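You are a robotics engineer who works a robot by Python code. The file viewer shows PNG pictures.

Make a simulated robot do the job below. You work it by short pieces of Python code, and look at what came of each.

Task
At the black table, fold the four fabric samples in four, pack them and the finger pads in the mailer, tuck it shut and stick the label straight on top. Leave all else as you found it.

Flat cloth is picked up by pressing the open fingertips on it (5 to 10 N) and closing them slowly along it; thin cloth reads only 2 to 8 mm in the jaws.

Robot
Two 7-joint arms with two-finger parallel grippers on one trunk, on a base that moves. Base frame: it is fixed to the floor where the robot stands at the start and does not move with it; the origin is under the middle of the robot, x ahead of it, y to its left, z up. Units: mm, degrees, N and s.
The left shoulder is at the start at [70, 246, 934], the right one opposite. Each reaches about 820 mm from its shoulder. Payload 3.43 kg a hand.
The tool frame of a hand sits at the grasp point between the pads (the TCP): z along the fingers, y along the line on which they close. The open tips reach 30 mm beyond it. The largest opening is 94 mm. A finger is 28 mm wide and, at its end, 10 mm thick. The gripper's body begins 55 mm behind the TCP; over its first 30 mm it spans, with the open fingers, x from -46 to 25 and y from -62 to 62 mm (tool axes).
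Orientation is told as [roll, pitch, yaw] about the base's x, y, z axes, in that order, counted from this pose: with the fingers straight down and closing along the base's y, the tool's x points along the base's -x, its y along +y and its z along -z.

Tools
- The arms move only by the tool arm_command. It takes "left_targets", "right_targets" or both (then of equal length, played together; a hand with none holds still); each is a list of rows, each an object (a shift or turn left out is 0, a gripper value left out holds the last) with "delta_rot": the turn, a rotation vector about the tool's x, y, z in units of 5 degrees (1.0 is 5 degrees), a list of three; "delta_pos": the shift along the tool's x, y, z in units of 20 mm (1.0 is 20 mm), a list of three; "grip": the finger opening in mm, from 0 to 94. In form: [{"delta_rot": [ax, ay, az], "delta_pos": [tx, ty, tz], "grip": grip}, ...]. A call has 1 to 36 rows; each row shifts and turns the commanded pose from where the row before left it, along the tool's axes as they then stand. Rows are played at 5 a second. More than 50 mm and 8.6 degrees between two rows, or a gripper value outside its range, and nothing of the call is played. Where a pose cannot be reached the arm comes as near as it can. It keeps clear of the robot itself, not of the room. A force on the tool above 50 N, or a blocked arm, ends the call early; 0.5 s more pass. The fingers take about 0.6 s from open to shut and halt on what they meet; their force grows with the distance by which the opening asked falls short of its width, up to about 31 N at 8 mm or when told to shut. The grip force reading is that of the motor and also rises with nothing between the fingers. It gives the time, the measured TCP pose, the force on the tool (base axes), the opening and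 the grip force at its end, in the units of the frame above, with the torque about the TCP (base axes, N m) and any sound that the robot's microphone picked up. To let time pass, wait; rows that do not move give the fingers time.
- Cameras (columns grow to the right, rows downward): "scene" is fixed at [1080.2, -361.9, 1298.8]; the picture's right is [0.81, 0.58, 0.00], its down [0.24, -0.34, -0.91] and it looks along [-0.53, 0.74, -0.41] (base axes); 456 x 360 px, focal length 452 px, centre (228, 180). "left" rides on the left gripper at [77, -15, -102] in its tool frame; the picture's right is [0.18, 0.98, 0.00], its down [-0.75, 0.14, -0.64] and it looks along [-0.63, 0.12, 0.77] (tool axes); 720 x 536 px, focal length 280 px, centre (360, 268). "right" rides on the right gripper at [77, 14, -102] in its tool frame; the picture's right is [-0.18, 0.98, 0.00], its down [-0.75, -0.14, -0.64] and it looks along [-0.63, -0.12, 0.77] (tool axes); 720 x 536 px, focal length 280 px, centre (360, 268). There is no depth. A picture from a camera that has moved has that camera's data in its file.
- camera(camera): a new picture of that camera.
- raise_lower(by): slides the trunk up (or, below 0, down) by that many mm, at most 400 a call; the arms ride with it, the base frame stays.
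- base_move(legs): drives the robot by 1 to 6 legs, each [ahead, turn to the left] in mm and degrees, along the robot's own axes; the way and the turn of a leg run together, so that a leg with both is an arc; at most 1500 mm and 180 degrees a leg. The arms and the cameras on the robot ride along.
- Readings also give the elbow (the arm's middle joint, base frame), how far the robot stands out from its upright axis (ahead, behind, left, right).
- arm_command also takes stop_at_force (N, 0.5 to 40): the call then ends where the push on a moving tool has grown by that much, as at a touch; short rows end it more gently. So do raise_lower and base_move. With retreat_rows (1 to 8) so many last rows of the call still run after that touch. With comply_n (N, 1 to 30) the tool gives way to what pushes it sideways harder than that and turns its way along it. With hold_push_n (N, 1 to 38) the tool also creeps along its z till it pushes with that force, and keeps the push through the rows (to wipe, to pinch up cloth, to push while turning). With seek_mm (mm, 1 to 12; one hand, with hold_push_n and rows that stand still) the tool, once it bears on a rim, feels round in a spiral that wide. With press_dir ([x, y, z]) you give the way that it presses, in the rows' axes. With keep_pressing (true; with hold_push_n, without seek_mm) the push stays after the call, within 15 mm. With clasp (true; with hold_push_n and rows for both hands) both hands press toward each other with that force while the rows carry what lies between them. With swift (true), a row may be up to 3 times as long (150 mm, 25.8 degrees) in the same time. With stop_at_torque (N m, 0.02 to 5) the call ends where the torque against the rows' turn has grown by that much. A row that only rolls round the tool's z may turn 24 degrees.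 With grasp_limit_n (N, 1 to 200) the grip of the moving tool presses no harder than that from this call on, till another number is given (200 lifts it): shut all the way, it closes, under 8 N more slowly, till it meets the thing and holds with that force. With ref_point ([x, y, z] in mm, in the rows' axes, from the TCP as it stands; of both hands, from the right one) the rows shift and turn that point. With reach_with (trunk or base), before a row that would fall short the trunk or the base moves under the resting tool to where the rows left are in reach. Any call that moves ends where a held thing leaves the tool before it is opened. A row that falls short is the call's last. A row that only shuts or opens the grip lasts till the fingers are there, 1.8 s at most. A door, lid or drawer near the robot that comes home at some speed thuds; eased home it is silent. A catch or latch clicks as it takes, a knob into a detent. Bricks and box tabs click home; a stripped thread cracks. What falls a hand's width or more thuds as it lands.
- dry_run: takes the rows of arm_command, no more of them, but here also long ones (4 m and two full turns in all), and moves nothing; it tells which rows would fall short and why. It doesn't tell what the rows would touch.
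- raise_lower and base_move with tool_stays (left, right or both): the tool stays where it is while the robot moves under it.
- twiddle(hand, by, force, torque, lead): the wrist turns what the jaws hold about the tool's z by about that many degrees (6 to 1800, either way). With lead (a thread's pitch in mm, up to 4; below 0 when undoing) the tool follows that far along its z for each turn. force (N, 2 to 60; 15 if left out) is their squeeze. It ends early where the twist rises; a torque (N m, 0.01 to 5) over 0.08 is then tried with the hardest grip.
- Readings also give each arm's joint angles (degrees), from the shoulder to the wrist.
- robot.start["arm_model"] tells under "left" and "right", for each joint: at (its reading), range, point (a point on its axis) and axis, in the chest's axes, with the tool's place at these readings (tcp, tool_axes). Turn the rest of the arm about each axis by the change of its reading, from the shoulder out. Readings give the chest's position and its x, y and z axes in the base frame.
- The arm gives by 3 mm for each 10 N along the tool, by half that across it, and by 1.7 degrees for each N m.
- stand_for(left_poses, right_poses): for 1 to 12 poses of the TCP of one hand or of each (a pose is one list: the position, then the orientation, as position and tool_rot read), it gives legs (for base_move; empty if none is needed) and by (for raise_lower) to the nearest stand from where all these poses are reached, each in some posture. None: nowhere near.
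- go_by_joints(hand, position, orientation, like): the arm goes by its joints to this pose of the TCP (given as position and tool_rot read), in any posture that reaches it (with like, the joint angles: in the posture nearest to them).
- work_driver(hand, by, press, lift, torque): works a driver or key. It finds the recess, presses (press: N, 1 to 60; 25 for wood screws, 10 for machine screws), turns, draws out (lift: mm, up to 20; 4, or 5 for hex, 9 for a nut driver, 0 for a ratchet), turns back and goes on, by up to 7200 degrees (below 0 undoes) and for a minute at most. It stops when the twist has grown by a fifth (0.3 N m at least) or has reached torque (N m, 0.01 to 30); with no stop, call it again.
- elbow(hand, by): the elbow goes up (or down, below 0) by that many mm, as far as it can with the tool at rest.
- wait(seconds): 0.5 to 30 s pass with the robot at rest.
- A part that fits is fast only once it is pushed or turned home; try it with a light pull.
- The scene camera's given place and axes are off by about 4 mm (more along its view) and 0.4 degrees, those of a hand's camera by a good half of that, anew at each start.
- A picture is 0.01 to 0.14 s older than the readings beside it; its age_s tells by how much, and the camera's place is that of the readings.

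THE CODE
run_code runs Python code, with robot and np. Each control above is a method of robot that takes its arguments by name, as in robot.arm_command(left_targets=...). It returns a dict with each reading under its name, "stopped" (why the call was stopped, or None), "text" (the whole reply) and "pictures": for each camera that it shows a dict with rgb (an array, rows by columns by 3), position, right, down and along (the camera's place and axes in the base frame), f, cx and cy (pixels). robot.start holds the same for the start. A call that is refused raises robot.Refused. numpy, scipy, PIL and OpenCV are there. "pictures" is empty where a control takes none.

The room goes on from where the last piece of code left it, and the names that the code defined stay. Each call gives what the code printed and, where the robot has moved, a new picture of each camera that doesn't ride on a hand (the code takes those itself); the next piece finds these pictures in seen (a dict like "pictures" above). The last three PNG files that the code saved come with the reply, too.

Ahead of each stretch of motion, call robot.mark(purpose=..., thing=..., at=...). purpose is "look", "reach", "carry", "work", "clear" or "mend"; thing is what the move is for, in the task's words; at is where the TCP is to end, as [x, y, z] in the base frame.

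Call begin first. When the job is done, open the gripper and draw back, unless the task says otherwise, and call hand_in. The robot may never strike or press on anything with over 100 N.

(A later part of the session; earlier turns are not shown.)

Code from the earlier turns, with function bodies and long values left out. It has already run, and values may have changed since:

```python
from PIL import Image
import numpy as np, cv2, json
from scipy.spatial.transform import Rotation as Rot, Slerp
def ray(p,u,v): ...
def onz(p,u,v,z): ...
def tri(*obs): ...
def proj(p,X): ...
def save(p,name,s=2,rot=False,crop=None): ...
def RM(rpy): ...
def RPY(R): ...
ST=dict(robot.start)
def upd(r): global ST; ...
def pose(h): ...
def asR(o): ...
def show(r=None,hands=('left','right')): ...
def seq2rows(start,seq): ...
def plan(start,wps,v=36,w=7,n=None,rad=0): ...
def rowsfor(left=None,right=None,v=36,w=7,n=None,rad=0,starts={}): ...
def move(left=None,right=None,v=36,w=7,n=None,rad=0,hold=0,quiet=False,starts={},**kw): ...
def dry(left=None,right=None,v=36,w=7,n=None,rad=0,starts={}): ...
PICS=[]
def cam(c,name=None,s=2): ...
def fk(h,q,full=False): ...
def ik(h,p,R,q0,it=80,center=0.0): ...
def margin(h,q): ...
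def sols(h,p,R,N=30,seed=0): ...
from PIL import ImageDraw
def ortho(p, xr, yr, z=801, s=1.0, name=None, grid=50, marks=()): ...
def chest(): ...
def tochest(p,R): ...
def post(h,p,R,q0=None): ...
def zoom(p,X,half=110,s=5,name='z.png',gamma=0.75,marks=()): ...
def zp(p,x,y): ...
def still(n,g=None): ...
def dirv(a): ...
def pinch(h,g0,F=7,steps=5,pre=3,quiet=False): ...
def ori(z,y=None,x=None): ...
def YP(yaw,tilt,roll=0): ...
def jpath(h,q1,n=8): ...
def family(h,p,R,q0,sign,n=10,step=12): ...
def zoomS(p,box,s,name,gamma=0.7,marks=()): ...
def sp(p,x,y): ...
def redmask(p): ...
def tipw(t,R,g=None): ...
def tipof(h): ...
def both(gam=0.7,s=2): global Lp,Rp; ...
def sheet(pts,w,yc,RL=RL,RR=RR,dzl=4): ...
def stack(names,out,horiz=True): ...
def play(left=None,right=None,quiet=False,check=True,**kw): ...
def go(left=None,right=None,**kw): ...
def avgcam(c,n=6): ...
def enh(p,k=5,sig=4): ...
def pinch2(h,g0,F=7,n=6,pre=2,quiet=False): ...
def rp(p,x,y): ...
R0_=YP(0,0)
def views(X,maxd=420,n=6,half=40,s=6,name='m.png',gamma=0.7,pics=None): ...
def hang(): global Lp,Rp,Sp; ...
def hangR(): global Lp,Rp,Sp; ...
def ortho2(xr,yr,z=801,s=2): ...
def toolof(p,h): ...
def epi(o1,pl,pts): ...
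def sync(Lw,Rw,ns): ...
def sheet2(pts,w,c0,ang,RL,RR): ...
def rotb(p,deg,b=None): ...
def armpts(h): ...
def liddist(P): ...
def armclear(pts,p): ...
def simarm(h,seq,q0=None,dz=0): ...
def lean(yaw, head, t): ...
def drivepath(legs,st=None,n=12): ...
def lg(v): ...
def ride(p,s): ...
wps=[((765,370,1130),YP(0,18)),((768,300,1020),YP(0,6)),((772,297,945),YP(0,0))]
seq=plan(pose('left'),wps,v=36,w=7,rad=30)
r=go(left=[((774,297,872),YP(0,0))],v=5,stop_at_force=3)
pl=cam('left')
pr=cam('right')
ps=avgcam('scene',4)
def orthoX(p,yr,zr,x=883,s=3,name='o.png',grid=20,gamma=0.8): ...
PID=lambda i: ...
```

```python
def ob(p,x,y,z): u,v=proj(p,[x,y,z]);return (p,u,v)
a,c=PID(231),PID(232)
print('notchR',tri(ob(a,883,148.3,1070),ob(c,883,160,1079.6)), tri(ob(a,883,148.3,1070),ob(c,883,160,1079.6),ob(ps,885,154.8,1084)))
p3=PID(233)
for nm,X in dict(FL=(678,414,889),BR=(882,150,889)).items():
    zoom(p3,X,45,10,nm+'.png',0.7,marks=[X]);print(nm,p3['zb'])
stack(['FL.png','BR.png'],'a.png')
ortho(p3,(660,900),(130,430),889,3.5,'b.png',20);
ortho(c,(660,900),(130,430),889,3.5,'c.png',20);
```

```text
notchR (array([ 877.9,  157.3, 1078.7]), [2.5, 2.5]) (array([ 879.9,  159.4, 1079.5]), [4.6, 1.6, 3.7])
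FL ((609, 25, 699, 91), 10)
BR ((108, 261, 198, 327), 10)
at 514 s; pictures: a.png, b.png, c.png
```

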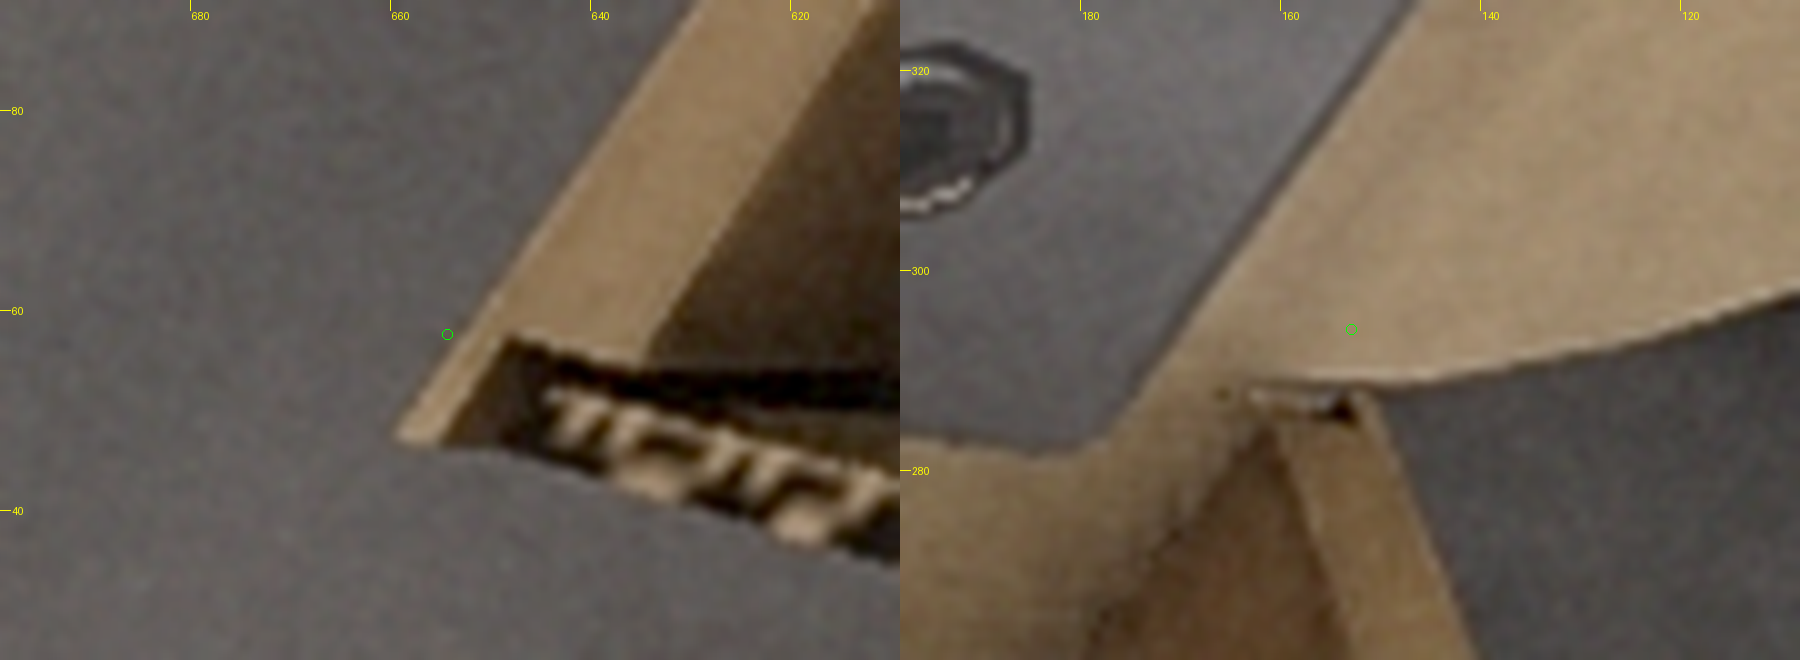

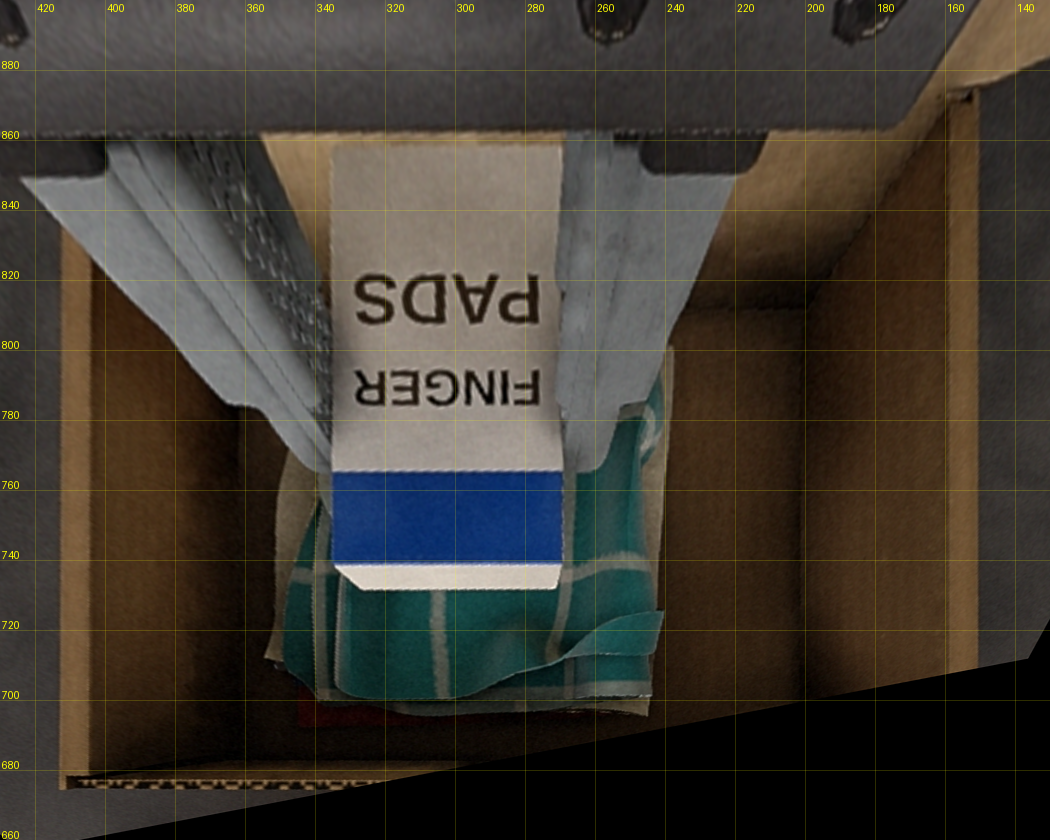

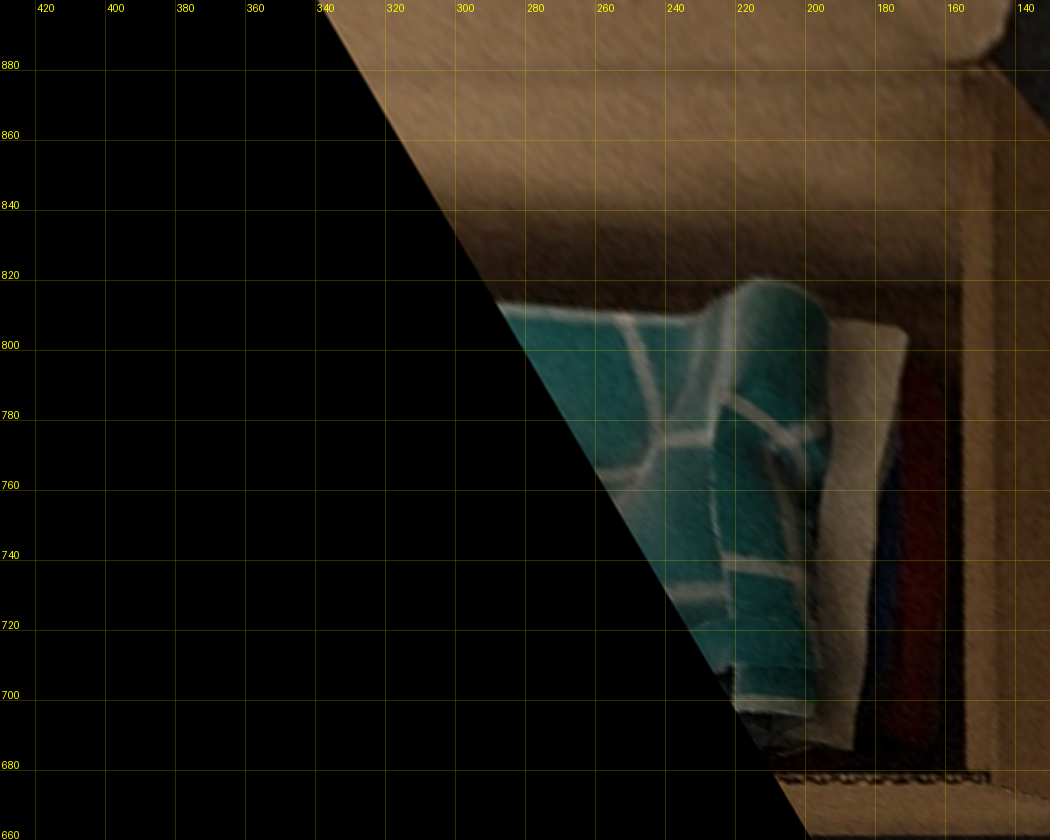

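```python
HX,HZ=879.5,886.
def Ry(a): return Rot.from_euler('y',a,degrees=True).as_matrix()
def mkR(z,y):
    z=np.array(z,float);z/=np.linalg.norm(z);y=np.array(y,float);y-=z*(y@z);y/=np.linalg.norm(y);return np.stack([np.cross(y,z),y,z],1)
def tuckpose(psi,r=50,y=365,al=40,back=0,C=None,side=1):
    C=np.array([HX,0,HZ+200.]) if C is None else np.array(C,float)
    a=np.radians(al);R=mkR([0,-side*np.sin(a),-np.cos(a)],[side,0,0]);p=np.array([0,y,r])-back*R[:,2]
    Q=Ry(-psi);return C+Q@p,Q@R
pre=tuckpose(0,back=85)
print(pre[0],RPY(pre[1]))
wps=[((773,298,990),YP(0,0),58),((790,370,1150),lean(-45,-90,22),45),(pre[0]+[-25,0,12],pre[1],40),(pre[0],pre[1],40)]
seq=plan(pose('left'),wps,v=40,w=8,rad=40)
seq2=plan(pre,[(*tuckpose(0),40)],n=4)+[(*tuckpose(s),7) for s in np.linspace(0,135,19)[1:]]
print(len(seq))
for q,e,pts,p,R in simarm('left',seq+seq2)[::2]:
    print(np.round(p),np.round(q),round(e,3),'el',np.round(pts[3]),'wr',np.round(pts[5]))
print(robot.dry_run(left_targets=seq2rows(pose('left'),seq+seq2[1::2]))['text'])
```

```text
[ 879.5  419.6 1201.1] [  0. -40. -90.]
16
[773. 297. 913.] [ 89.  18.  67.  94. -71. -79. 100.] 0.0 el [ 676.  590. 1237.] wr [ 773.  298. 1103.]
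[774. 301. 988.] [ 97.  21.  70.  99. -61. -85. 101.] 0.0 el [ 672.  606. 1279.] wr [ 774.  302. 1178.]
[ 779.  322. 1042.] [ 99.  31.  77. 106. -60. -86.  84.] 0.0 el [ 653.  654. 1289.] wr [ 772.  345. 1231.]
[ 784.  344. 1093.] [ 99.  40.  84. 110. -55. -87.  65.] 0.0 el [ 630.  693. 1290.] wr [ 777.  391. 1277.]
[ 791.  367. 1142.] [ 99.  47.  91. 109. -46. -90.  45.] 0.0 el [ 611.  718. 1288.] wr [ 790.  436. 1319.]
[ 809.  385. 1168.] [ 96.  50.  97. 106. -43. -91.  26.] 0.0 el [ 600.  732. 1278.] wr [ 804.  471. 1337.]
[ 830.  401. 1189.] [ 92.  52. 103. 101. -39. -91.   5.] 0.0 el [ 596.  737. 1268.] wr [ 824.  505. 1348.]
[ 855.  416. 1206.] [ 88.  51. 108.  93. -34. -94. -15.] 0.0 el [ 600.  734. 1258.] wr [ 854.  536. 1353.]
[ 880.  406. 1185.] [ 86.  46. 108.  87. -36. -93. -21.] 0.0 el [ 615.  717. 1248.] wr [ 880.  528. 1330.]
[ 880.  379. 1152.] [ 83.  44. 107.  88. -41. -87. -22.] 0.0 el [ 622.  707. 1234.] wr [ 880.  501. 1298.]
[ 873.  365. 1136.] [ 80.  46. 107.  96. -52. -78. -25.] 0.0 el [ 614.  715. 1224.] wr [ 854.  487. 1280.]
[ 860.  365. 1132.] [ 76.  52. 108. 108. -69. -65. -28.] 0.0 el [ 590.  740. 1215.] wr [ 805.  487. 1267.]
[ 849.  365. 1126.] [ 71.  58. 108. 119. -90. -52. -29.] 0.0 el [ 566.  758. 1206.] wr [ 760.  487. 1241.]
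[ 840.  365. 1116.] [  64.   62.  109.  126. -117.  -40.  -25.] 0.0 el [ 544.  770. 1192.] wr [ 724.  487. 1205.]
[ 833.  365. 1105.] [  51.   63.  113.  129. -150.  -32.  -16.] 0.0 el [ 523.  773. 1164.] wr [ 699.  487. 1161.]
[ 830.  365. 1093.] [  16.   50.  142.  128. -164.  -24.  -40.] 0.001 el [ 470.  741. 1070.] wr [ 686.  487. 1112.]
[ 830.  365. 1079.] [   2.   39.  147.  123. -164.   -7.  -72.] 0.144 el [ 426.  698. 1019.] wr [ 673.  472. 1048.]
[ 833.  365. 1067.] [   3.   37.  147.  113. -160.   16. -100.] 0.006 el [ 432.  691. 1016.] wr [ 698.  486. 1011.]
[ 840.  365. 1056.] [  11.   38.  138.  102. -164.   39. -116.] 0.001 el [ 463.  690. 1022.] wr [724. 487. 967.]
every row is in reach
at 514 s; pictures: scene
```

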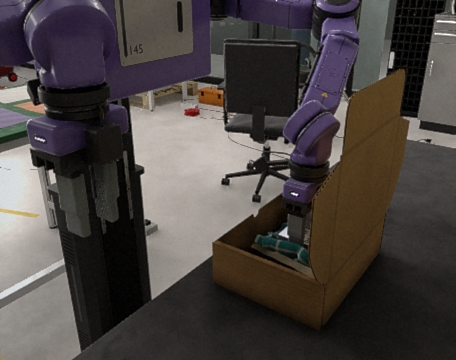

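```python
for al in (55,65):
    kw=dict(r=52,y=370,al=al)
    pre=tuckpose(0,back=85,**kw)
    wps=[((773,298,990),YP(0,0),58),((790,385,1120),lean(-45,-90,al/2),45),(pre[0]+[-25,6,10],pre[1],40),(pre[0],pre[1],40)]
    seq=plan(pose('left'),wps,v=40,w=8,rad=40)
    seq2=plan(pre,[(*tuckpose(0,**kw),40)],n=4)+[(*tuckpose(s,**kw),7) for s in np.linspace(0,135,19)[1:]]
    print(al,len(seq),pre[0])
    for q,e,pts,p,R in simarm('left',seq+seq2)[::-3][::-1]:
        print(np.round(p),np.round(q),round(e,3),'el',np.round(pts[3]),'wr',np.round(pts[5]))
    print(robot.dry_run(left_targets=seq2rows(pose('left'),seq+seq2[1::2]))['text'])
```

```text
55 17 [ 879.5  439.6 1186.8]
[774. 302. 985.] [ 97.  21.  70.  99. -62. -85. 101.] 0.0 el [ 672.  605. 1278.] wr [ 774.  302. 1175.]
[ 781.  337. 1049.] [ 97.  38.  79. 110. -62. -82.  75.] 0.0 el [ 638.  683. 1279.] wr [ 772.  378. 1234.]
[ 789.  376. 1107.] [ 94.  51.  89. 112. -51. -82.  42.] 0.0 el [ 598.  735. 1269.] wr [ 786.  457. 1279.]
[ 813.  406. 1147.] [ 88.  58.  99. 108. -44. -80.  10.] 0.0 el [ 572.  759. 1254.] wr [ 805.  521. 1299.]
[ 842.  434. 1182.] [ 82.  60. 108. 100. -31. -81. -22.] 0.0 el [ 564.  764. 1240.] wr [ 836.  579. 1304.]
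[ 880.  422. 1175.] [ 79.  52. 110.  88. -28. -82. -36.] 0.0 el [ 591.  740. 1225.] wr [ 880.  578. 1284.]
[ 880.  370. 1138.] [ 76.  47. 108.  89. -35. -74. -37.] 0.0 el [ 608.  720. 1210.] wr [ 880.  526. 1247.]
[ 860.  370. 1134.] [ 70.  56. 111. 106. -53. -55. -51.] 0.0 el [ 572.  752. 1200.] wr [ 818.  526. 1235.]
[ 843.  370. 1123.] [ 61.  62. 113. 117. -73. -34. -66.] 0.0 el [ 538.  773. 1189.] wr [ 766.  526. 1200.]
[ 831.  370. 1106.] [ 52.  66. 113. 122. -92. -12. -83.] 0.0 el [ 514.  781. 1174.] wr [ 731.  526. 1148.]
[ 828.  370. 1086.] [  53.   65.  100.  120. -113.   15.  -99.] 0.0 el [ 516.  780. 1171.] wr [ 718.  526. 1086.]
[ 831.  370. 1066.] [  49.   60.   98.  110. -135.   36. -112.] 0.0 el [ 526.  763. 1145.] wr [ 731.  526. 1024.]
[ 843.  370. 1049.] [  46.   51.   98.   94. -154.   57. -126.] 0.0 el [ 546.  735. 1116.] wr [766. 526. 972.]
every row is in reach
65 18 [ 879.5  447.  1173.9]
[773. 297. 911.] [ 89.  18.  67.  94. -71. -78. 100.] 0.0 el [ 676.  590. 1236.] wr [ 773.  298. 1101.]
[ 775.  310. 1007.] [ 97.  26.  73. 103. -63. -84.  94.] 0.0 el [ 664.  631. 1281.] wr [ 770.  324. 1197.]
[ 782.  346. 1062.] [ 95.  43.  82. 112. -62. -79.  66.] 0.0 el [ 624.  705. 1272.] wr [ 772.  405. 1243.]
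[ 791.  382. 1115.] [ 91.  55.  93. 112. -48. -78.  32.] 0.0 el [ 585.  748. 1259.] wr [ 790.  483. 1277.]
[ 816.  412. 1145.] [ 83.  62. 102. 108. -41. -73.  -1.] 0.0 el [ 557.  770. 1241.] wr [ 805.  547. 1279.]
[ 843.  441. 1172.] [ 75.  63. 111.  99. -25. -75. -33.] 0.0 el [ 550.  773. 1224.] wr [ 837.  604. 1269.]
[ 880.  428. 1165.] [ 72.  54. 113.  88. -21. -78. -46.] 0.0 el [ 580.  747. 1207.] wr [ 880.  600. 1245.]
[ 880.  370. 1138.] [ 71.  48. 110.  89. -27. -69. -47.] 0.0 el [ 599.  725. 1194.] wr [ 880.  542. 1218.]
[ 860.  370. 1134.] [ 63.  55. 115. 102. -40. -53. -66.] 0.0 el [ 567.  751. 1182.] wr [ 829.  542. 1208.]
[ 843.  370. 1123.] [ 53.  60. 121. 112. -49. -38. -90.] 0.0 el [ 536.  766. 1166.] wr [ 786.  542. 1180.]
[ 831.  370. 1106.] [  36.   60.  131.  116.  -50.  -27. -122.] 0.0 el [ 508.  767. 1133.] wr [ 757.  542. 1137.]
[ 828.  370. 1086.] [  17.   49.  147.  114.  -45.  -30. -158.] 0.001 el [ 475.  738. 1069.] wr [ 747.  542. 1086.]
[ 831.  370. 1066.] [   4.   35.  147.  109.  -42.  -45. -172.] 0.565 el [ 437.  681. 1010.] wr [710. 487. 997.]
[ 843.  370. 1049.] [  -1.   22.  147.  106.  -42.  -67. -172.] 1.085 el [413. 625. 981.] wr [688. 433. 964.]
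left hand would fall short: row 27, 28, 29 (row 27: joint 3, 7 at its end (1 is at the shoulder); short by 8.0 mm and 8.0 degrees; another posture of the arm reaches the last pose; with reach_with the robot looks for a place from which the rows are in reach)
at 514 s; pictures: scene
```

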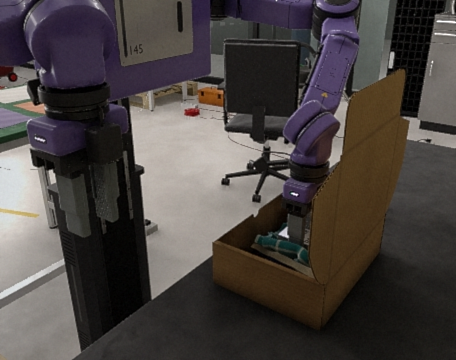

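```python
def boxpts(x,y,z,st=7):
    g=[np.linspace(a,b,max(2,int(abs(b-a)/st)+1)) for a,b in(x,y,z)]
    G=np.stack(np.meshgrid(*g,indexing='ij'),-1).reshape(-1,3)
    m=np.zeros(len(G),bool)
    for k in range(3): m|=(G[:,k]==g[k][0])|(G[:,k]==g[k][-1])
    return G[m]
def handparts(h,g):
    cy=-15 if h=='left' else 14
    P={}
    for s,nm in((1,'f+'),(-1,'f-')):
        P[nm]=np.r_[boxpts((-14,14),(s*g/2,s*(g/2+11)),(8,30),5),boxpts((-14,14),(s*g/2,s*(g/2+19)),(-55,8),6)]
    P['body']=np.r_[boxpts((-46,25),(-62,62),(-85,-55)),boxpts((-46,32),(-58,58),(-130,-85),9)]
    P['cam']=boxpts((30,100),(cy-24,cy+24),(-135,-85),9)
    t=np.linspace(0,2*np.pi,20,endpoint=False)
    P['wrist']=np.array([[48*np.cos(a),48*np.sin(a),z] for a in t for z in np.arange(-240,-125,12)])
    return P
from matplotlib.path import Path as MPath
DUST=np.array([(1,0),(2,13),(10,25),(22,37),(40,50),(85,74),(168,74),(194,0)],float)
YL,YR=404.,158.5
def panels(th=90,psi=0,phL=0,phR=0,dx=0,dy=0):
    H=np.array([HX+dx,dy,HZ]);es=Ry(th-90)@[0,0,1.];en=Ry(th-90)@[-1.,0,0];ey=np.array([0,1.,0]);c=lambda a:np.cos(np.radians(a));s=lambda a:np.sin(np.radians(a))
    R=lambda a,b,c_,d:np.array([(a,c_),(b,c_),(b,d),(a,d)],float)
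    ex,ez=np.eye(3)[0],np.eye(3)[2];O=np.array([dx,dy,0.])
    return {'lid':(H,es,ey,R(0,200,YR,YL),1.5),
     'tuck':(H+200*es,c(psi)*es+s(psi)*en,ey,np.array([(0,163),(56,163),(72,169),(78,185),(78,377.5),(72,393.5),(56,399.5),(0,399.5)],float),1.5),
     'dL':(H+YL*ey,es,c(phL)*ey+s(phL)*en,DUST,1.5),'dR':(H+YR*ey,es,-c(phR)*ey+s(phR)*en,DUST,1.5),
     'front':(O+[677,0,0],ey,ez,R(148,415,798,HZ),1.5),'back':(O+[HX,0,0],ey,ez,R(148,415,798,HZ),1.5),
     'wL':(O+[0,410.7,0],ex,ez,R(679,877,798,HZ-4),4.3),'wR':(O+[0,152.3,0],ex,ez,R(679,877,798,HZ-4),4.3),
     'table':(np.array([0,0,788.]),ex,ey,R(632,1225,-120,1122),10)}
def pdist(X,pn):
    o,u,v,poly,t=pn;D=X-o;q=np.stack([D@u,D@v],1);n=D@np.cross(u,v)
    A=poly;B=np.roll(poly,-1,0);E=B-A
    tt=np.clip(((q[:,None]-A)*E).sum(-1)/(E*E).sum(-1),0,1);d=np.linalg.norm(q[:,None]-A-tt[...,None]*E,axis=-1).min(1)
    d[MPath(poly).contains_points(q)]=0
    return np.hypot(d,n)-t
def clear(h,p,R,g,pns,k=3,skip=()):
    out=[]
    for nm,P in handparts(h,g).items():
        X=P@R.T+p
        for pn,v in pns.items():
            if (nm[0],pn) in skip or (nm,pn) in skip: continue
            out.append((round(float(pdist(X,v).min()),1),nm,pn))
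    return sorted(out)[:k]
kwT=dict(r=52,y=370,al=55)
pre=tuckpose(0,back=85,**kwT)
wps=[((773,298,990),YP(0,0),58),((785,390,1120),lean(-45,-90,27),45),(pre[0]+[-30,10,14],pre[1],40),(pre[0],pre[1],40)]
seq=plan(pose('left'),wps,v=40,w=8,rad=30)
for p,R,g in seq[2::2]+[seq[-1]]: print(np.round(p),clear('left',p,R,g,panels()))
for s in (0,45,90,120,135): print(s,clear('left',*tuckpose(s,**kwT),7,panels(psi=s),4,skip=[('f','tuck')]))
```

```text
Traceback (most recent call last):
  File "code212", line 17, in <module>
    from matplotlib.path import Path as MPath
ModuleNotFoundError: No module named 'matplotlib'
at 514 s; pictures: none, as the robot has not moved
```

```python
DUST=np.array([(1,0),(2,13),(10,25),(22,37),(40,50),(85,74),(168,74),(194,0)],float)
YL,YR=404.,158.5
def panels(th=90,psi=0,phL=0,phR=0,dx=0,dy=0):
    H=np.array([HX+dx,dy,HZ]);es=Ry(th-90)@[0,0,1.];en=Ry(th-90)@[-1.,0,0];ey=np.array([0,1.,0]);c=lambda a:np.cos(np.radians(a));s=lambda a:np.sin(np.radians(a))
    R=lambda a,b,c_,d:np.array([(a,c_),(b,c_),(b,d),(a,d)],float)
    ex,ez=np.eye(3)[0],np.eye(3)[2];O=np.array([dx,dy,0.])
    return {'lid':(H,es,ey,R(0,200,YR,YL),1.5),
     'tuck':(H+200*es,c(psi)*es+s(psi)*en,ey,np.array([(0,163),(56,163),(72,169),(78,185),(78,377.5),(72,393.5),(56,399.5),(0,399.5)],float),1.5),
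     'dL':(H+YL*ey,es,c(phL)*ey+s(phL)*en,DUST,1.5),'dR':(H+YR*ey,es,-c(phR)*ey+s(phR)*en,DUST,1.5),
     'front':(O+[677,0,0],ey,ez,R(148,415,798,HZ),1.5),'back':(O+[HX,0,0],ey,ez,R(148,415,798,HZ),1.5),
     'wL':(O+[0,410.7,0],ex,ez,R(679,877,798,HZ-4),4.3),'wR':(O+[0,152.3,0],ex,ez,R(679,877,798,HZ-4),4.3),
     'table':(np.array([0,0,788.]),ex,ey,R(632,1225,-120,1122),10)}
def pdist(X,pn):
    o,u,v,poly,t=pn;D=X-o;q=np.stack([D@u,D@v],1);n=D@np.cross(u,v)
    A=poly;B=np.roll(poly,-1,0);E=B-A;W=q[:,None]-A
    tt=np.clip((W*E).sum(-1)/(E*E).sum(-1),0,1);d=np.linalg.norm(W-tt[...,None]*E,axis=-1).min(1)
    cr=E[:,0]*W[...,1]-E[:,1]*W[...,0];d[(cr>=0).all(1)|(cr<=0).all(1)]=0
    return np.hypot(d,n)-t
def clear(h,p,R,g,pns,k=3,skip=()):
    out=[]
    for nm,P in handparts(h,g).items():
        X=P@R.T+p
        for pn,v in pns.items():
            if (nm[0],pn) in skip or (nm,pn) in skip: continue
            out.append((round(float(pdist(X,v).min()),1),nm,pn))
    return sorted(out)[:k]
kwT=dict(r=52,y=370,al=55)
pre=tuckpose(0,back=85,**kwT)
wps=[((773,298,990),YP(0,0),58),((785,390,1120),lean(-45,-90,27),45),(pre[0]+[-30,10,14],pre[1],40),(pre[0],pre[1],40)]
seq=plan(pose('left'),wps,v=40,w=8,rad=30)
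for p,R,g in seq[2::2]+[seq[-1]]: print(np.round(p),clear('left',p,R,g,panels()))
for s in (0,45,90,120,135): print(s,clear('left',*tuckpose(s,**kwT),7,panels(psi=s),4,skip=[('f','tuck')]))
```

```text
[773. 301. 987.] [(56.7, 'wrist', 'tuck'), (58.2, 'body', 'lid'), (58.3, 'body', 'tuck')]
[ 777.  327. 1031.] [(43.9, 'body', 'lid'), (44.2, 'body', 'tuck'), (48.3, 'body', 'dL')]
[ 780.  355. 1070.] [(30.7, 'body', 'tuck'), (42.5, 'body', 'lid'), (46.8, 'body', 'dL')]
[ 784.  383. 1110.] [(30.0, 'body', 'tuck'), (55.5, 'f+', 'tuck'), (56.1, 'f+', 'lid')]
[ 800.  403. 1138.] [(39.3, 'f+', 'tuck'), (47.7, 'body', 'tuck'), (50.3, 'f+', 'lid')]
[ 819.  421. 1163.] [(23.7, 'f+', 'tuck'), (53.5, 'f+', 'lid'), (57.9, 'f+', 'dL')]
[ 838.  439. 1187.] [(24.6, 'f+', 'tuck'), (61.9, 'f-', 'tuck'), (72.1, 'f+', 'lid')]
[ 880.  440. 1187.] [(30.0, 'f+', 'tuck'), (30.0, 'f-', 'tuck'), (75.7, 'f+', 'lid')]
[ 880.  440. 1187.] [(30.0, 'f+', 'tuck'), (30.0, 'f-', 'tuck'), (75.7, 'f+', 'lid')]
0 [(22.1, 'f+', 'lid'), (22.1, 'f-', 'lid'), (23.1, 'body', 'tuck'), (51.7, 'f+', 'dL')]
45 [(22.1, 'f+', 'lid'), (22.1, 'f-', 'lid'), (23.1, 'body', 'tuck'), (44.2, 'cam', 'dL')]
90 [(21.8, 'f-', 'lid'), (22.1, 'f+', 'lid'), (23.1, 'body', 'tuck'), (25.2, 'cam', 'dL')]
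120 [(11.4, 'f-', 'lid'), (11.8, 'cam', 'dL'), (20.4, 'f+', 'lid'), (22.1, 'body', 'dL')]
135 [(-0.7, 'body', 'dL'), (2.1, 'cam', 'dL'), (4.7, 'f-', 'lid'), (17.1, 'body', 'lid')]
at 514 s; pictures: none, as the robot has not moved
```

```python
kwT=dict(r=58,y=372,al=55)
pre=tuckpose(0,back=80,**kwT)
robot.mark(purpose='clear',thing='finger pads',at=[773,298,960])
p0,R0=pose('left')
play(left=[(p0,R0,58),(p0,R0,58),(p0+[0,0,12],R0,58),(p0+[0,0,40],R0,58),(p0+[0,1,75],R0,58)])
pa=cam('left')
robot.mark(purpose='reach',thing='mailer tuck flap',at=list(np.round(pre[0])))
wps=[((773,302,995),YP(-3,0),45),((785,390,1120),lean(-45,-90,27),45),(pre[0]+[-30,10,14],pre[1],40),(pre[0],pre[1],40)]
go(left=wps,v=40,w=8,rad=30)
pl=cam('left');save(pa,'a.png',1.3,True);save(pl,'l.png',2,True);print(pl['id'])
```

```text
t 515.9 stopped: None base [320.5, 286.7, -0.8] chest [320.3, 284.0, 1255.7]
  left [774.7, 298.3, 947.6] [0.2, 0.1, -0.4] F [-0.4, 0.1, 0.0] T [-0.02, -0.08, 0.0] w 58.5 gf 0.1 J [91.9, 19.2, 69.1, 96.0, -66.6, -82.7, 100.4] el [675.0, 597.0, 1254.0]
  >> left joints allow a turn about the tool's z of: [280.0, -120.0]
t 520.7 stopped: None base [320.5, 286.7, -0.8] chest [319.9, 284.3, 1254.6]
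  left [879.3, 438.0, 1189.3] [-0.5, -55.1, -89.4] F [0.9, -1.0, 2.5] T [0.38, 0.01, -0.03] w 39.4 gf 0.1 J [79.9, 53.5, 110.7, 87.2, -25.1, -85.5, -35.1] el [587.0, 745.0, 1231.0]
  >> left joints allow a turn about the tool's z of: [150.0, -260.0]
237
at 521 s; pictures: scene, a.png, l.png
```

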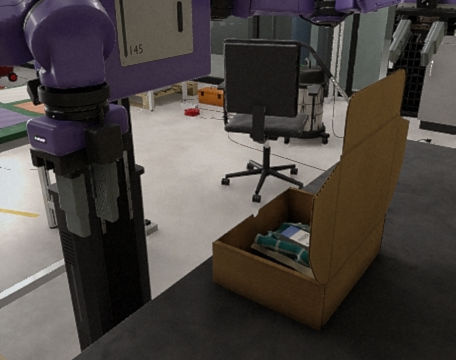

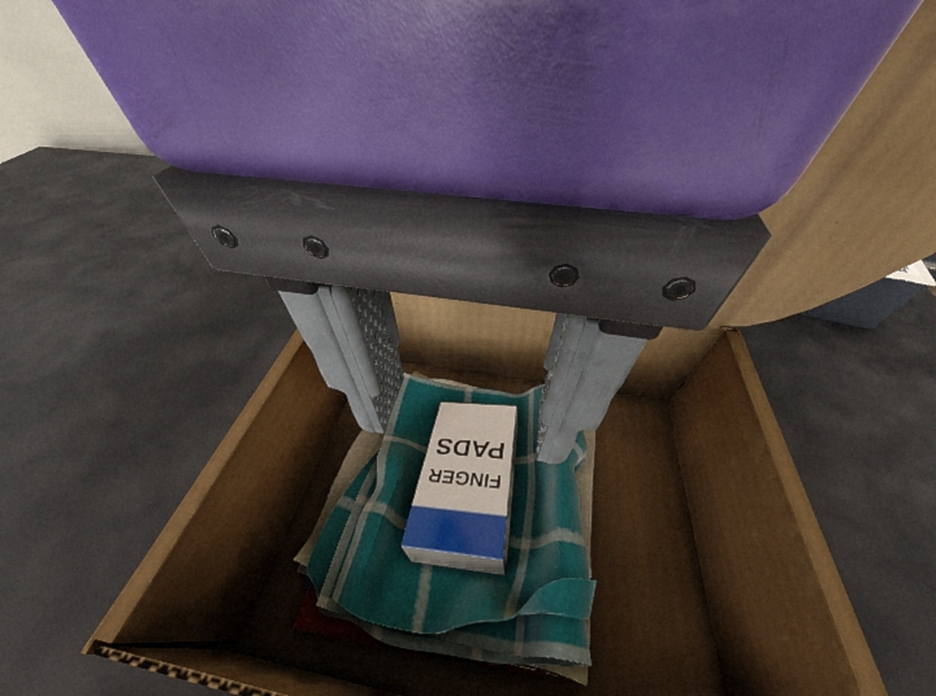

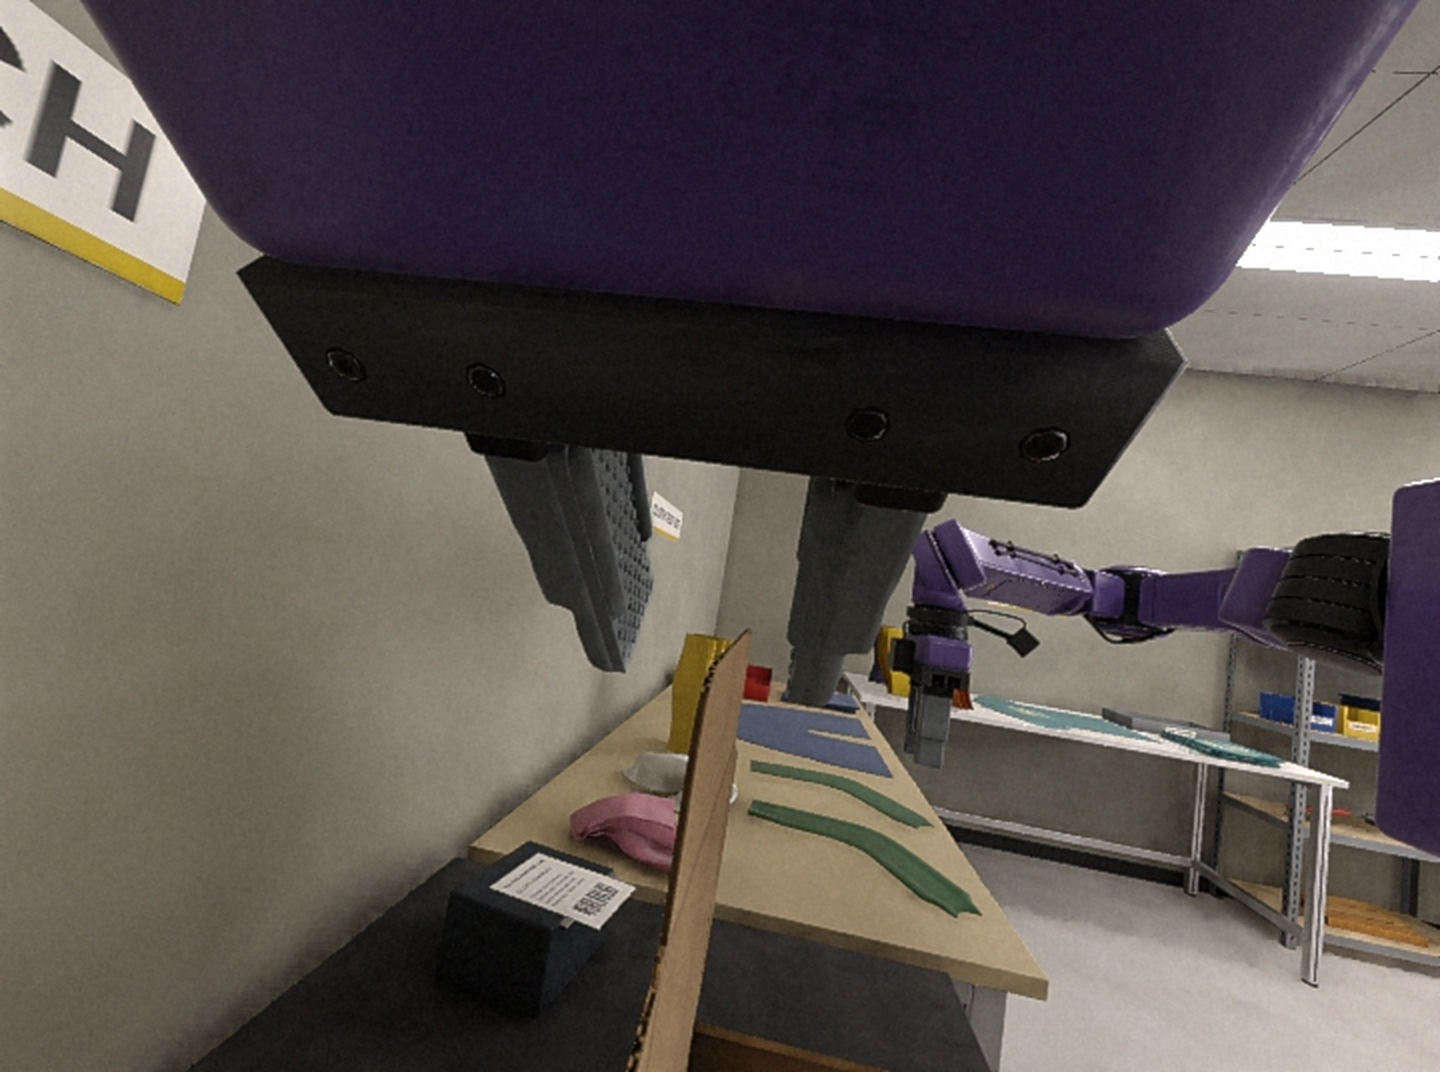

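```python
def ony(p,u,v,y):
    o,d=ray(p,u,v);return o+d*(y-o[1])/d[1]
zoom(pl,(880,399.5,1115),120,6,'z.png',0.7,marks=[(HX,399.5,1140),(HX,399.5,1086),(HX,404,1080),(HX,170,1160),(HX,163,1086),(HX,380,1164)])
print(pl['zb'],pl['position'])
for xy,y in(((700,720),399.5),((668,900),399.5),((750,630),172),((632,1060),470)): print(np.round(ony(*rp(pl,*xy),y),1))
```

```text
((254, 34, 494, 214), 6) [ 864.5  565.2 1184.5]
[ 882.1  399.5 1143.8]
[ 883.3  399.5 1093. ]
[ 881.5  172.  1154.3]
[ 877.1  470.  1106.9]
at 521 s; pictures: z.png
```

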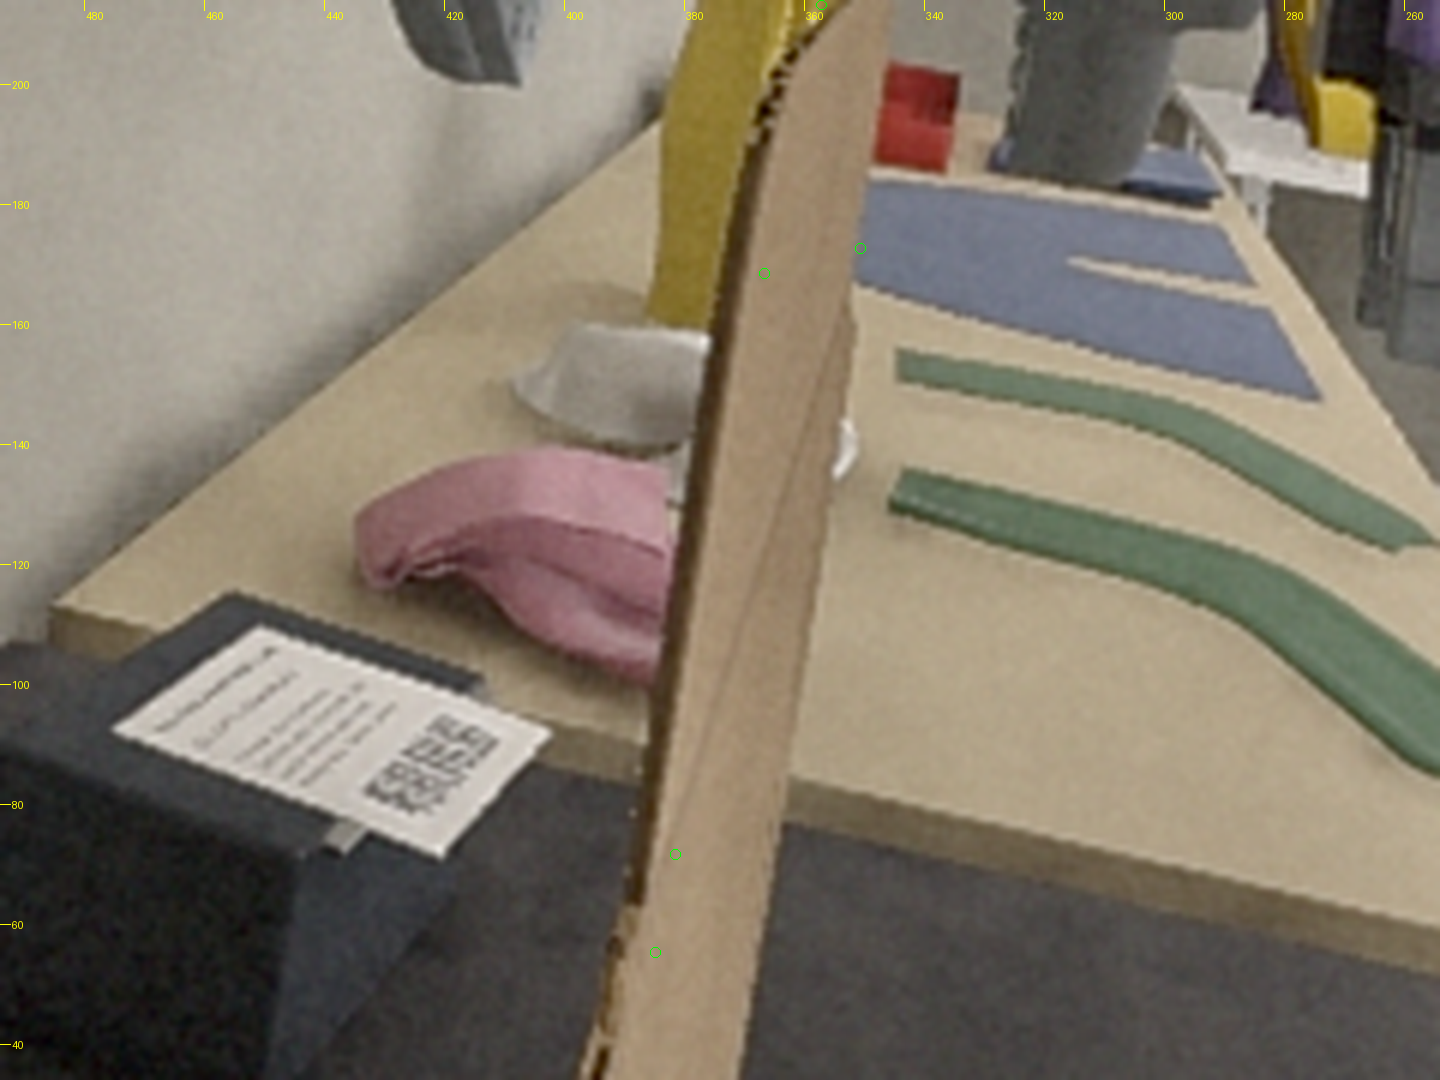

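```python
p0,R0=pose('left');g=ST['left_width']
for xy,y in(((735,270),399.5),((640,850),399.5),((634,905),401),((600,1060),420)): print(np.round(ony(*zp(pl,*xy),y),1))
mk=[p0+R0@[a,b*g/2,30] for a in(14,-14) for b in (1,-1)]+[p0+R0@[14,b*(g/2+10),30] for b in(1,-1)]
zoom(pl,p0+R0@[0,0,20],80,9,'z.png',0.6,marks=mk)
```

```text
[ 882.4  399.5 1139.7]
[ 882.8  399.5 1085.7]
[ 882.4  401.  1081.7]
[ 881.2  420.  1081.2]
at 521 s; pictures: z.png
```

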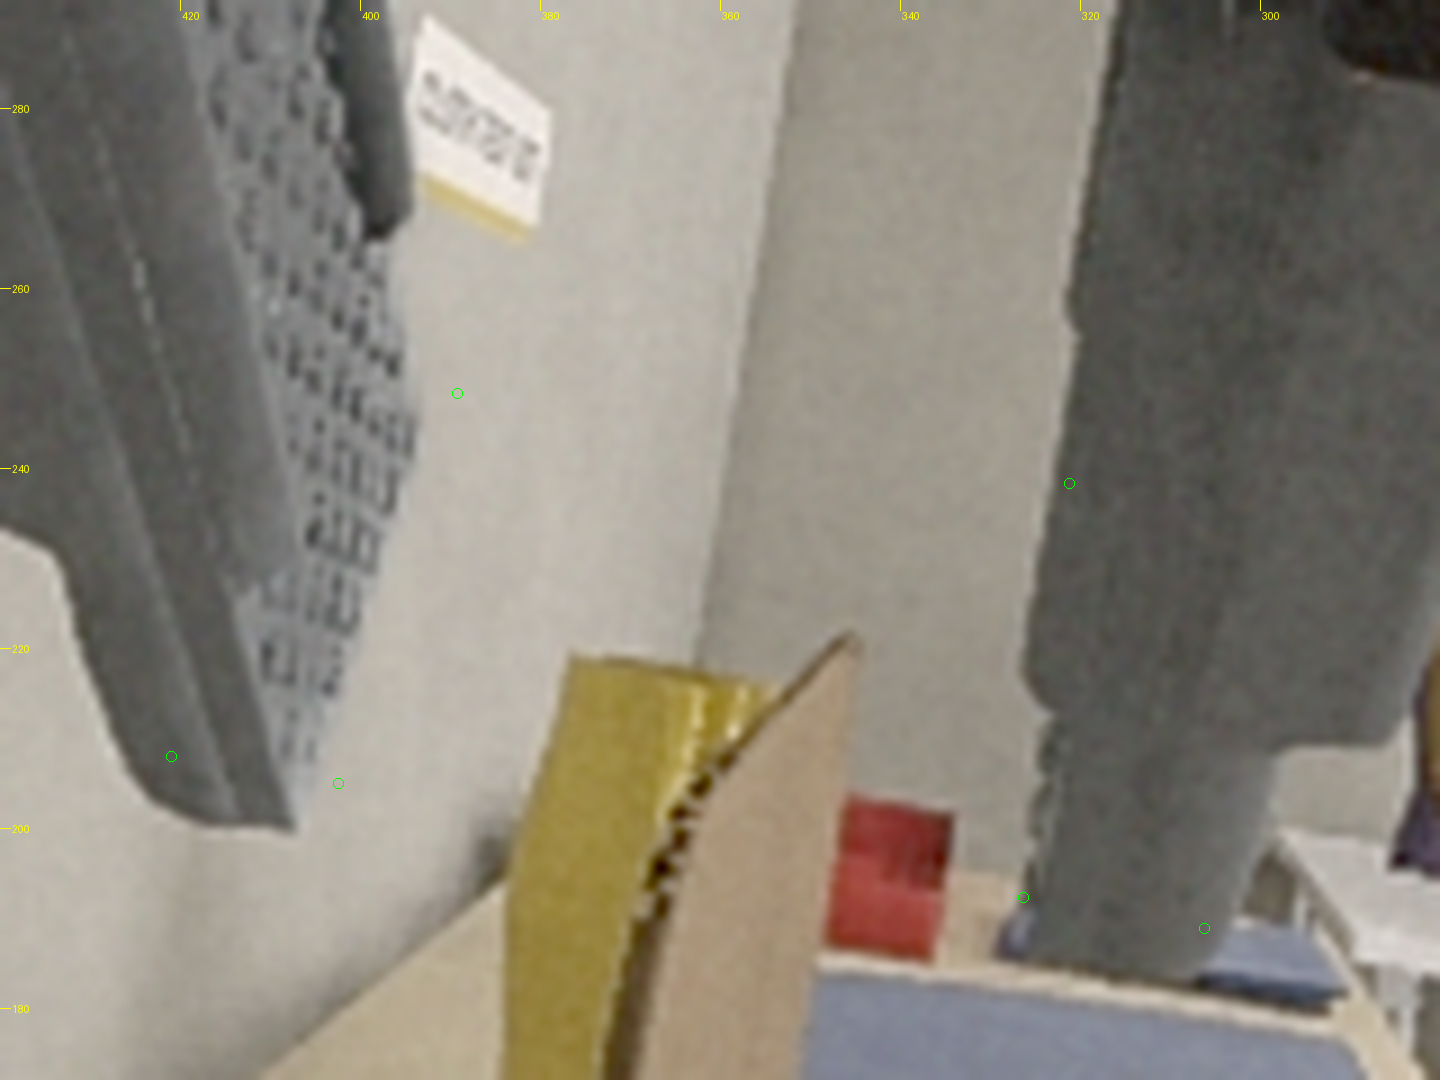

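```python
HX=881.
g0=tuckpose(0,**kwT)
robot.mark(purpose='reach',thing='mailer tuck flap',at=list(np.round(g0[0])))
seq=plan(pose('left'),[(*g0,None)],n=4);seq=[(p,R,g) for (p,R,_),g in zip(seq,(40,34,24,16))]+[(*g0,7),(*g0,7)]
play(left=seq)
robot.mark(purpose='work',thing='mailer tuck flap',at=list(np.round(tuckpose(130,**kwT)[0])))
play(left=[(*tuckpose(s,**kwT),None) for s in np.linspace(0,60,10)[1:]])
pl=cam('left');save(pl,'l.png',1.5,True)
ps=avgcam('scene',4);zoomS(ps,(190,20,456,340),3,'s.png',marks=[(HX,163,1086),(HX,399,1086),(HX-78*.866,180,1086+39)])
```

```text
Traceback (most recent call last):
  File "code217", line 5, in <module>
    play(left=seq)
    ~~~~^^^^^^^^^^
  File "code46", line 13, in play
    r=upd(robot.arm_command(**{k:x[i:i+36] for k,x in a.items()},**kw))
          ~~~~~~~~~~~~~~~~~^^^^^^^^^^^^^^^^^^^^^^^^^^^^^^^^^^^^^^^^^^^
Refused: row 1 steps farther than a row can; nothing moved
at 521 s; pictures: scene
```

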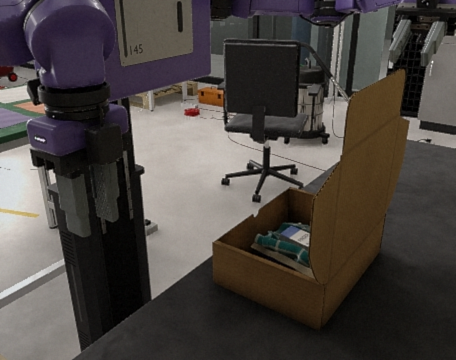

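```python
print(g0,pose('left'));print(seq2rows(pose('left'),seq)[:3]);print([s[0] for s in seq])
```

```text
(array([ 881.,  372., 1144.]), array([[ 0. ,  1. ,  0. ],
       [ 0.6,  0. , -0.8],
       [-0.8,  0. , -0.6]])) (array([ 879.3,  438. , 1189.3]), array([[ 0.6,  0. , -0.8],
       [-0.7, -0.6, -0.5],
       [-0.5,  0.8, -0.3]]))
[{'delta_pos': [0.8346905124361148, 0.017611124160864182, 0.5519938602511172], 'delta_rot': [-2.1605407284937996, 2.145528777228479, -4.082539247065123], 'grip': 40.0}, {'delta_pos': [0.6800712867664823, 0.1706010044322273, 0.714222631398982], 'delta_rot': [-2.1605407284938014, 2.1455287772284795, -4.082539247065126], 'grip': 34.0}, {'delta_pos': [0.4583603488035225, 0.22584753443027394, 0.8605895112284847], 'delta_rot': [-2.160540728493798, 2.1455287772284803, -4.082539247065117], 'grip': 24.0}]
[array([ 879.7,  421.5, 1178. ]), array([ 880.1,  405. , 1166.7]), array([ 880.6,  388.5, 1155.3]), array([ 881.,  372., 1144.]), array([ 881.,  372., 1144.]), array([ 881.,  372., 1144.])]
at 521 s; pictures: none, as the robot has not moved
```

```python
R0=np.diag([-1.,1,-1]);print(R0_, pose('left'))
import types
used=set()
for n,f in list(globals().items()):
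    if isinstance(f,types.FunctionType) and f.__code__.co_filename.startswith('code'):
        used|={x for x in f.__code__.co_names if x in globals() and not isinstance(globals()[x],(types.FunctionType,types.ModuleType,type))}
print(sorted(used))
```

```text
[[-1.  0.  0.]
 [ 0.  1.  0.]
 [ 0.  0. -1.]] (array([ 879.3,  438. , 1189.3]), array([[-0. ,  1. , -0. ],
       [ 0.6,  0. , -0.8],
       [-0.8, -0. , -0.6]]))
['AM', 'DUST', 'HX', 'HZ', 'Lp', 'PICS', 'R0', 'Rp', 'ST', 'Sp', 'T', 'YL', 'YR', 'ZT', 'b0', 'r_', 'robot']
at 521 s; pictures: none, as the robot has not moved
```

```python
def RM(rpy): return Rot.from_euler('xyz',rpy,degrees=True).as_matrix()@np.diag([-1.,1,-1])
def RPY(R): return Rot.from_matrix(R@np.diag([-1.,1,-1])).as_euler('xyz',degrees=True)
g0=tuckpose(0,**kwT)
robot.mark(purpose='reach',thing='mailer tuck flap',at=list(np.round(g0[0])))
seq=plan(pose('left'),[(*g0,None)],n=4);seq=[(p,R,g) for (p,R,_),g in zip(seq,(40,34,24,16))]+[(*g0,7),(*g0,7)]
play(left=seq)
robot.mark(purpose='work',thing='mailer tuck flap',at=list(np.round(tuckpose(130,**kwT)[0])))
play(left=[(*tuckpose(s,**kwT),None) for s in np.linspace(0,60,10)[1:]])
pl=cam('left');save(pl,'l.png',1.5,True)
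ps=avgcam('scene',4);zoomS(ps,(190,20,456,340),3,'s.png',marks=[(HX,163,1086),(HX,399,1086),(HX-78*.866,180,1086+39)])
```

```text
t 523.3 stopped: None base [320.5, 286.7, -0.8] chest [320.1, 284.2, 1255.5]
  left [881.3, 371.5, 1144.1] [0.1, -54.8, -90.2] F [0.9, -0.6, 2.6] T [0.36, 0.01, -0.02] w 6.8 gf 23.5 J [76.1, 46.5, 108.6, 88.5, -34.7, -75.3, -36.4] el [609.0, 719.0, 1212.0]
  >> left joints allow a turn about the tool's z of: [150.0, -260.0]
t 525.7 stopped: None base [320.5, 286.7, -0.8] chest [319.5, 284.1, 1255.2]
  left [829.7, 372.5, 1117.3] [71.6, -24.4, -141.1] F [-0.2, -0.7, 5.3] T [0.35, 0.4, 0.1] w 9.2 gf 7.7 J [54.2, 66.0, 114.1, 122.6, -85.8, -19.7, -76.0] el [517.0, 782.0, 1182.0]
  >> left joints allow a turn about the tool's z of: [90.0, -250.0]
at 526 s; pictures: scene, l.png, s.png
```

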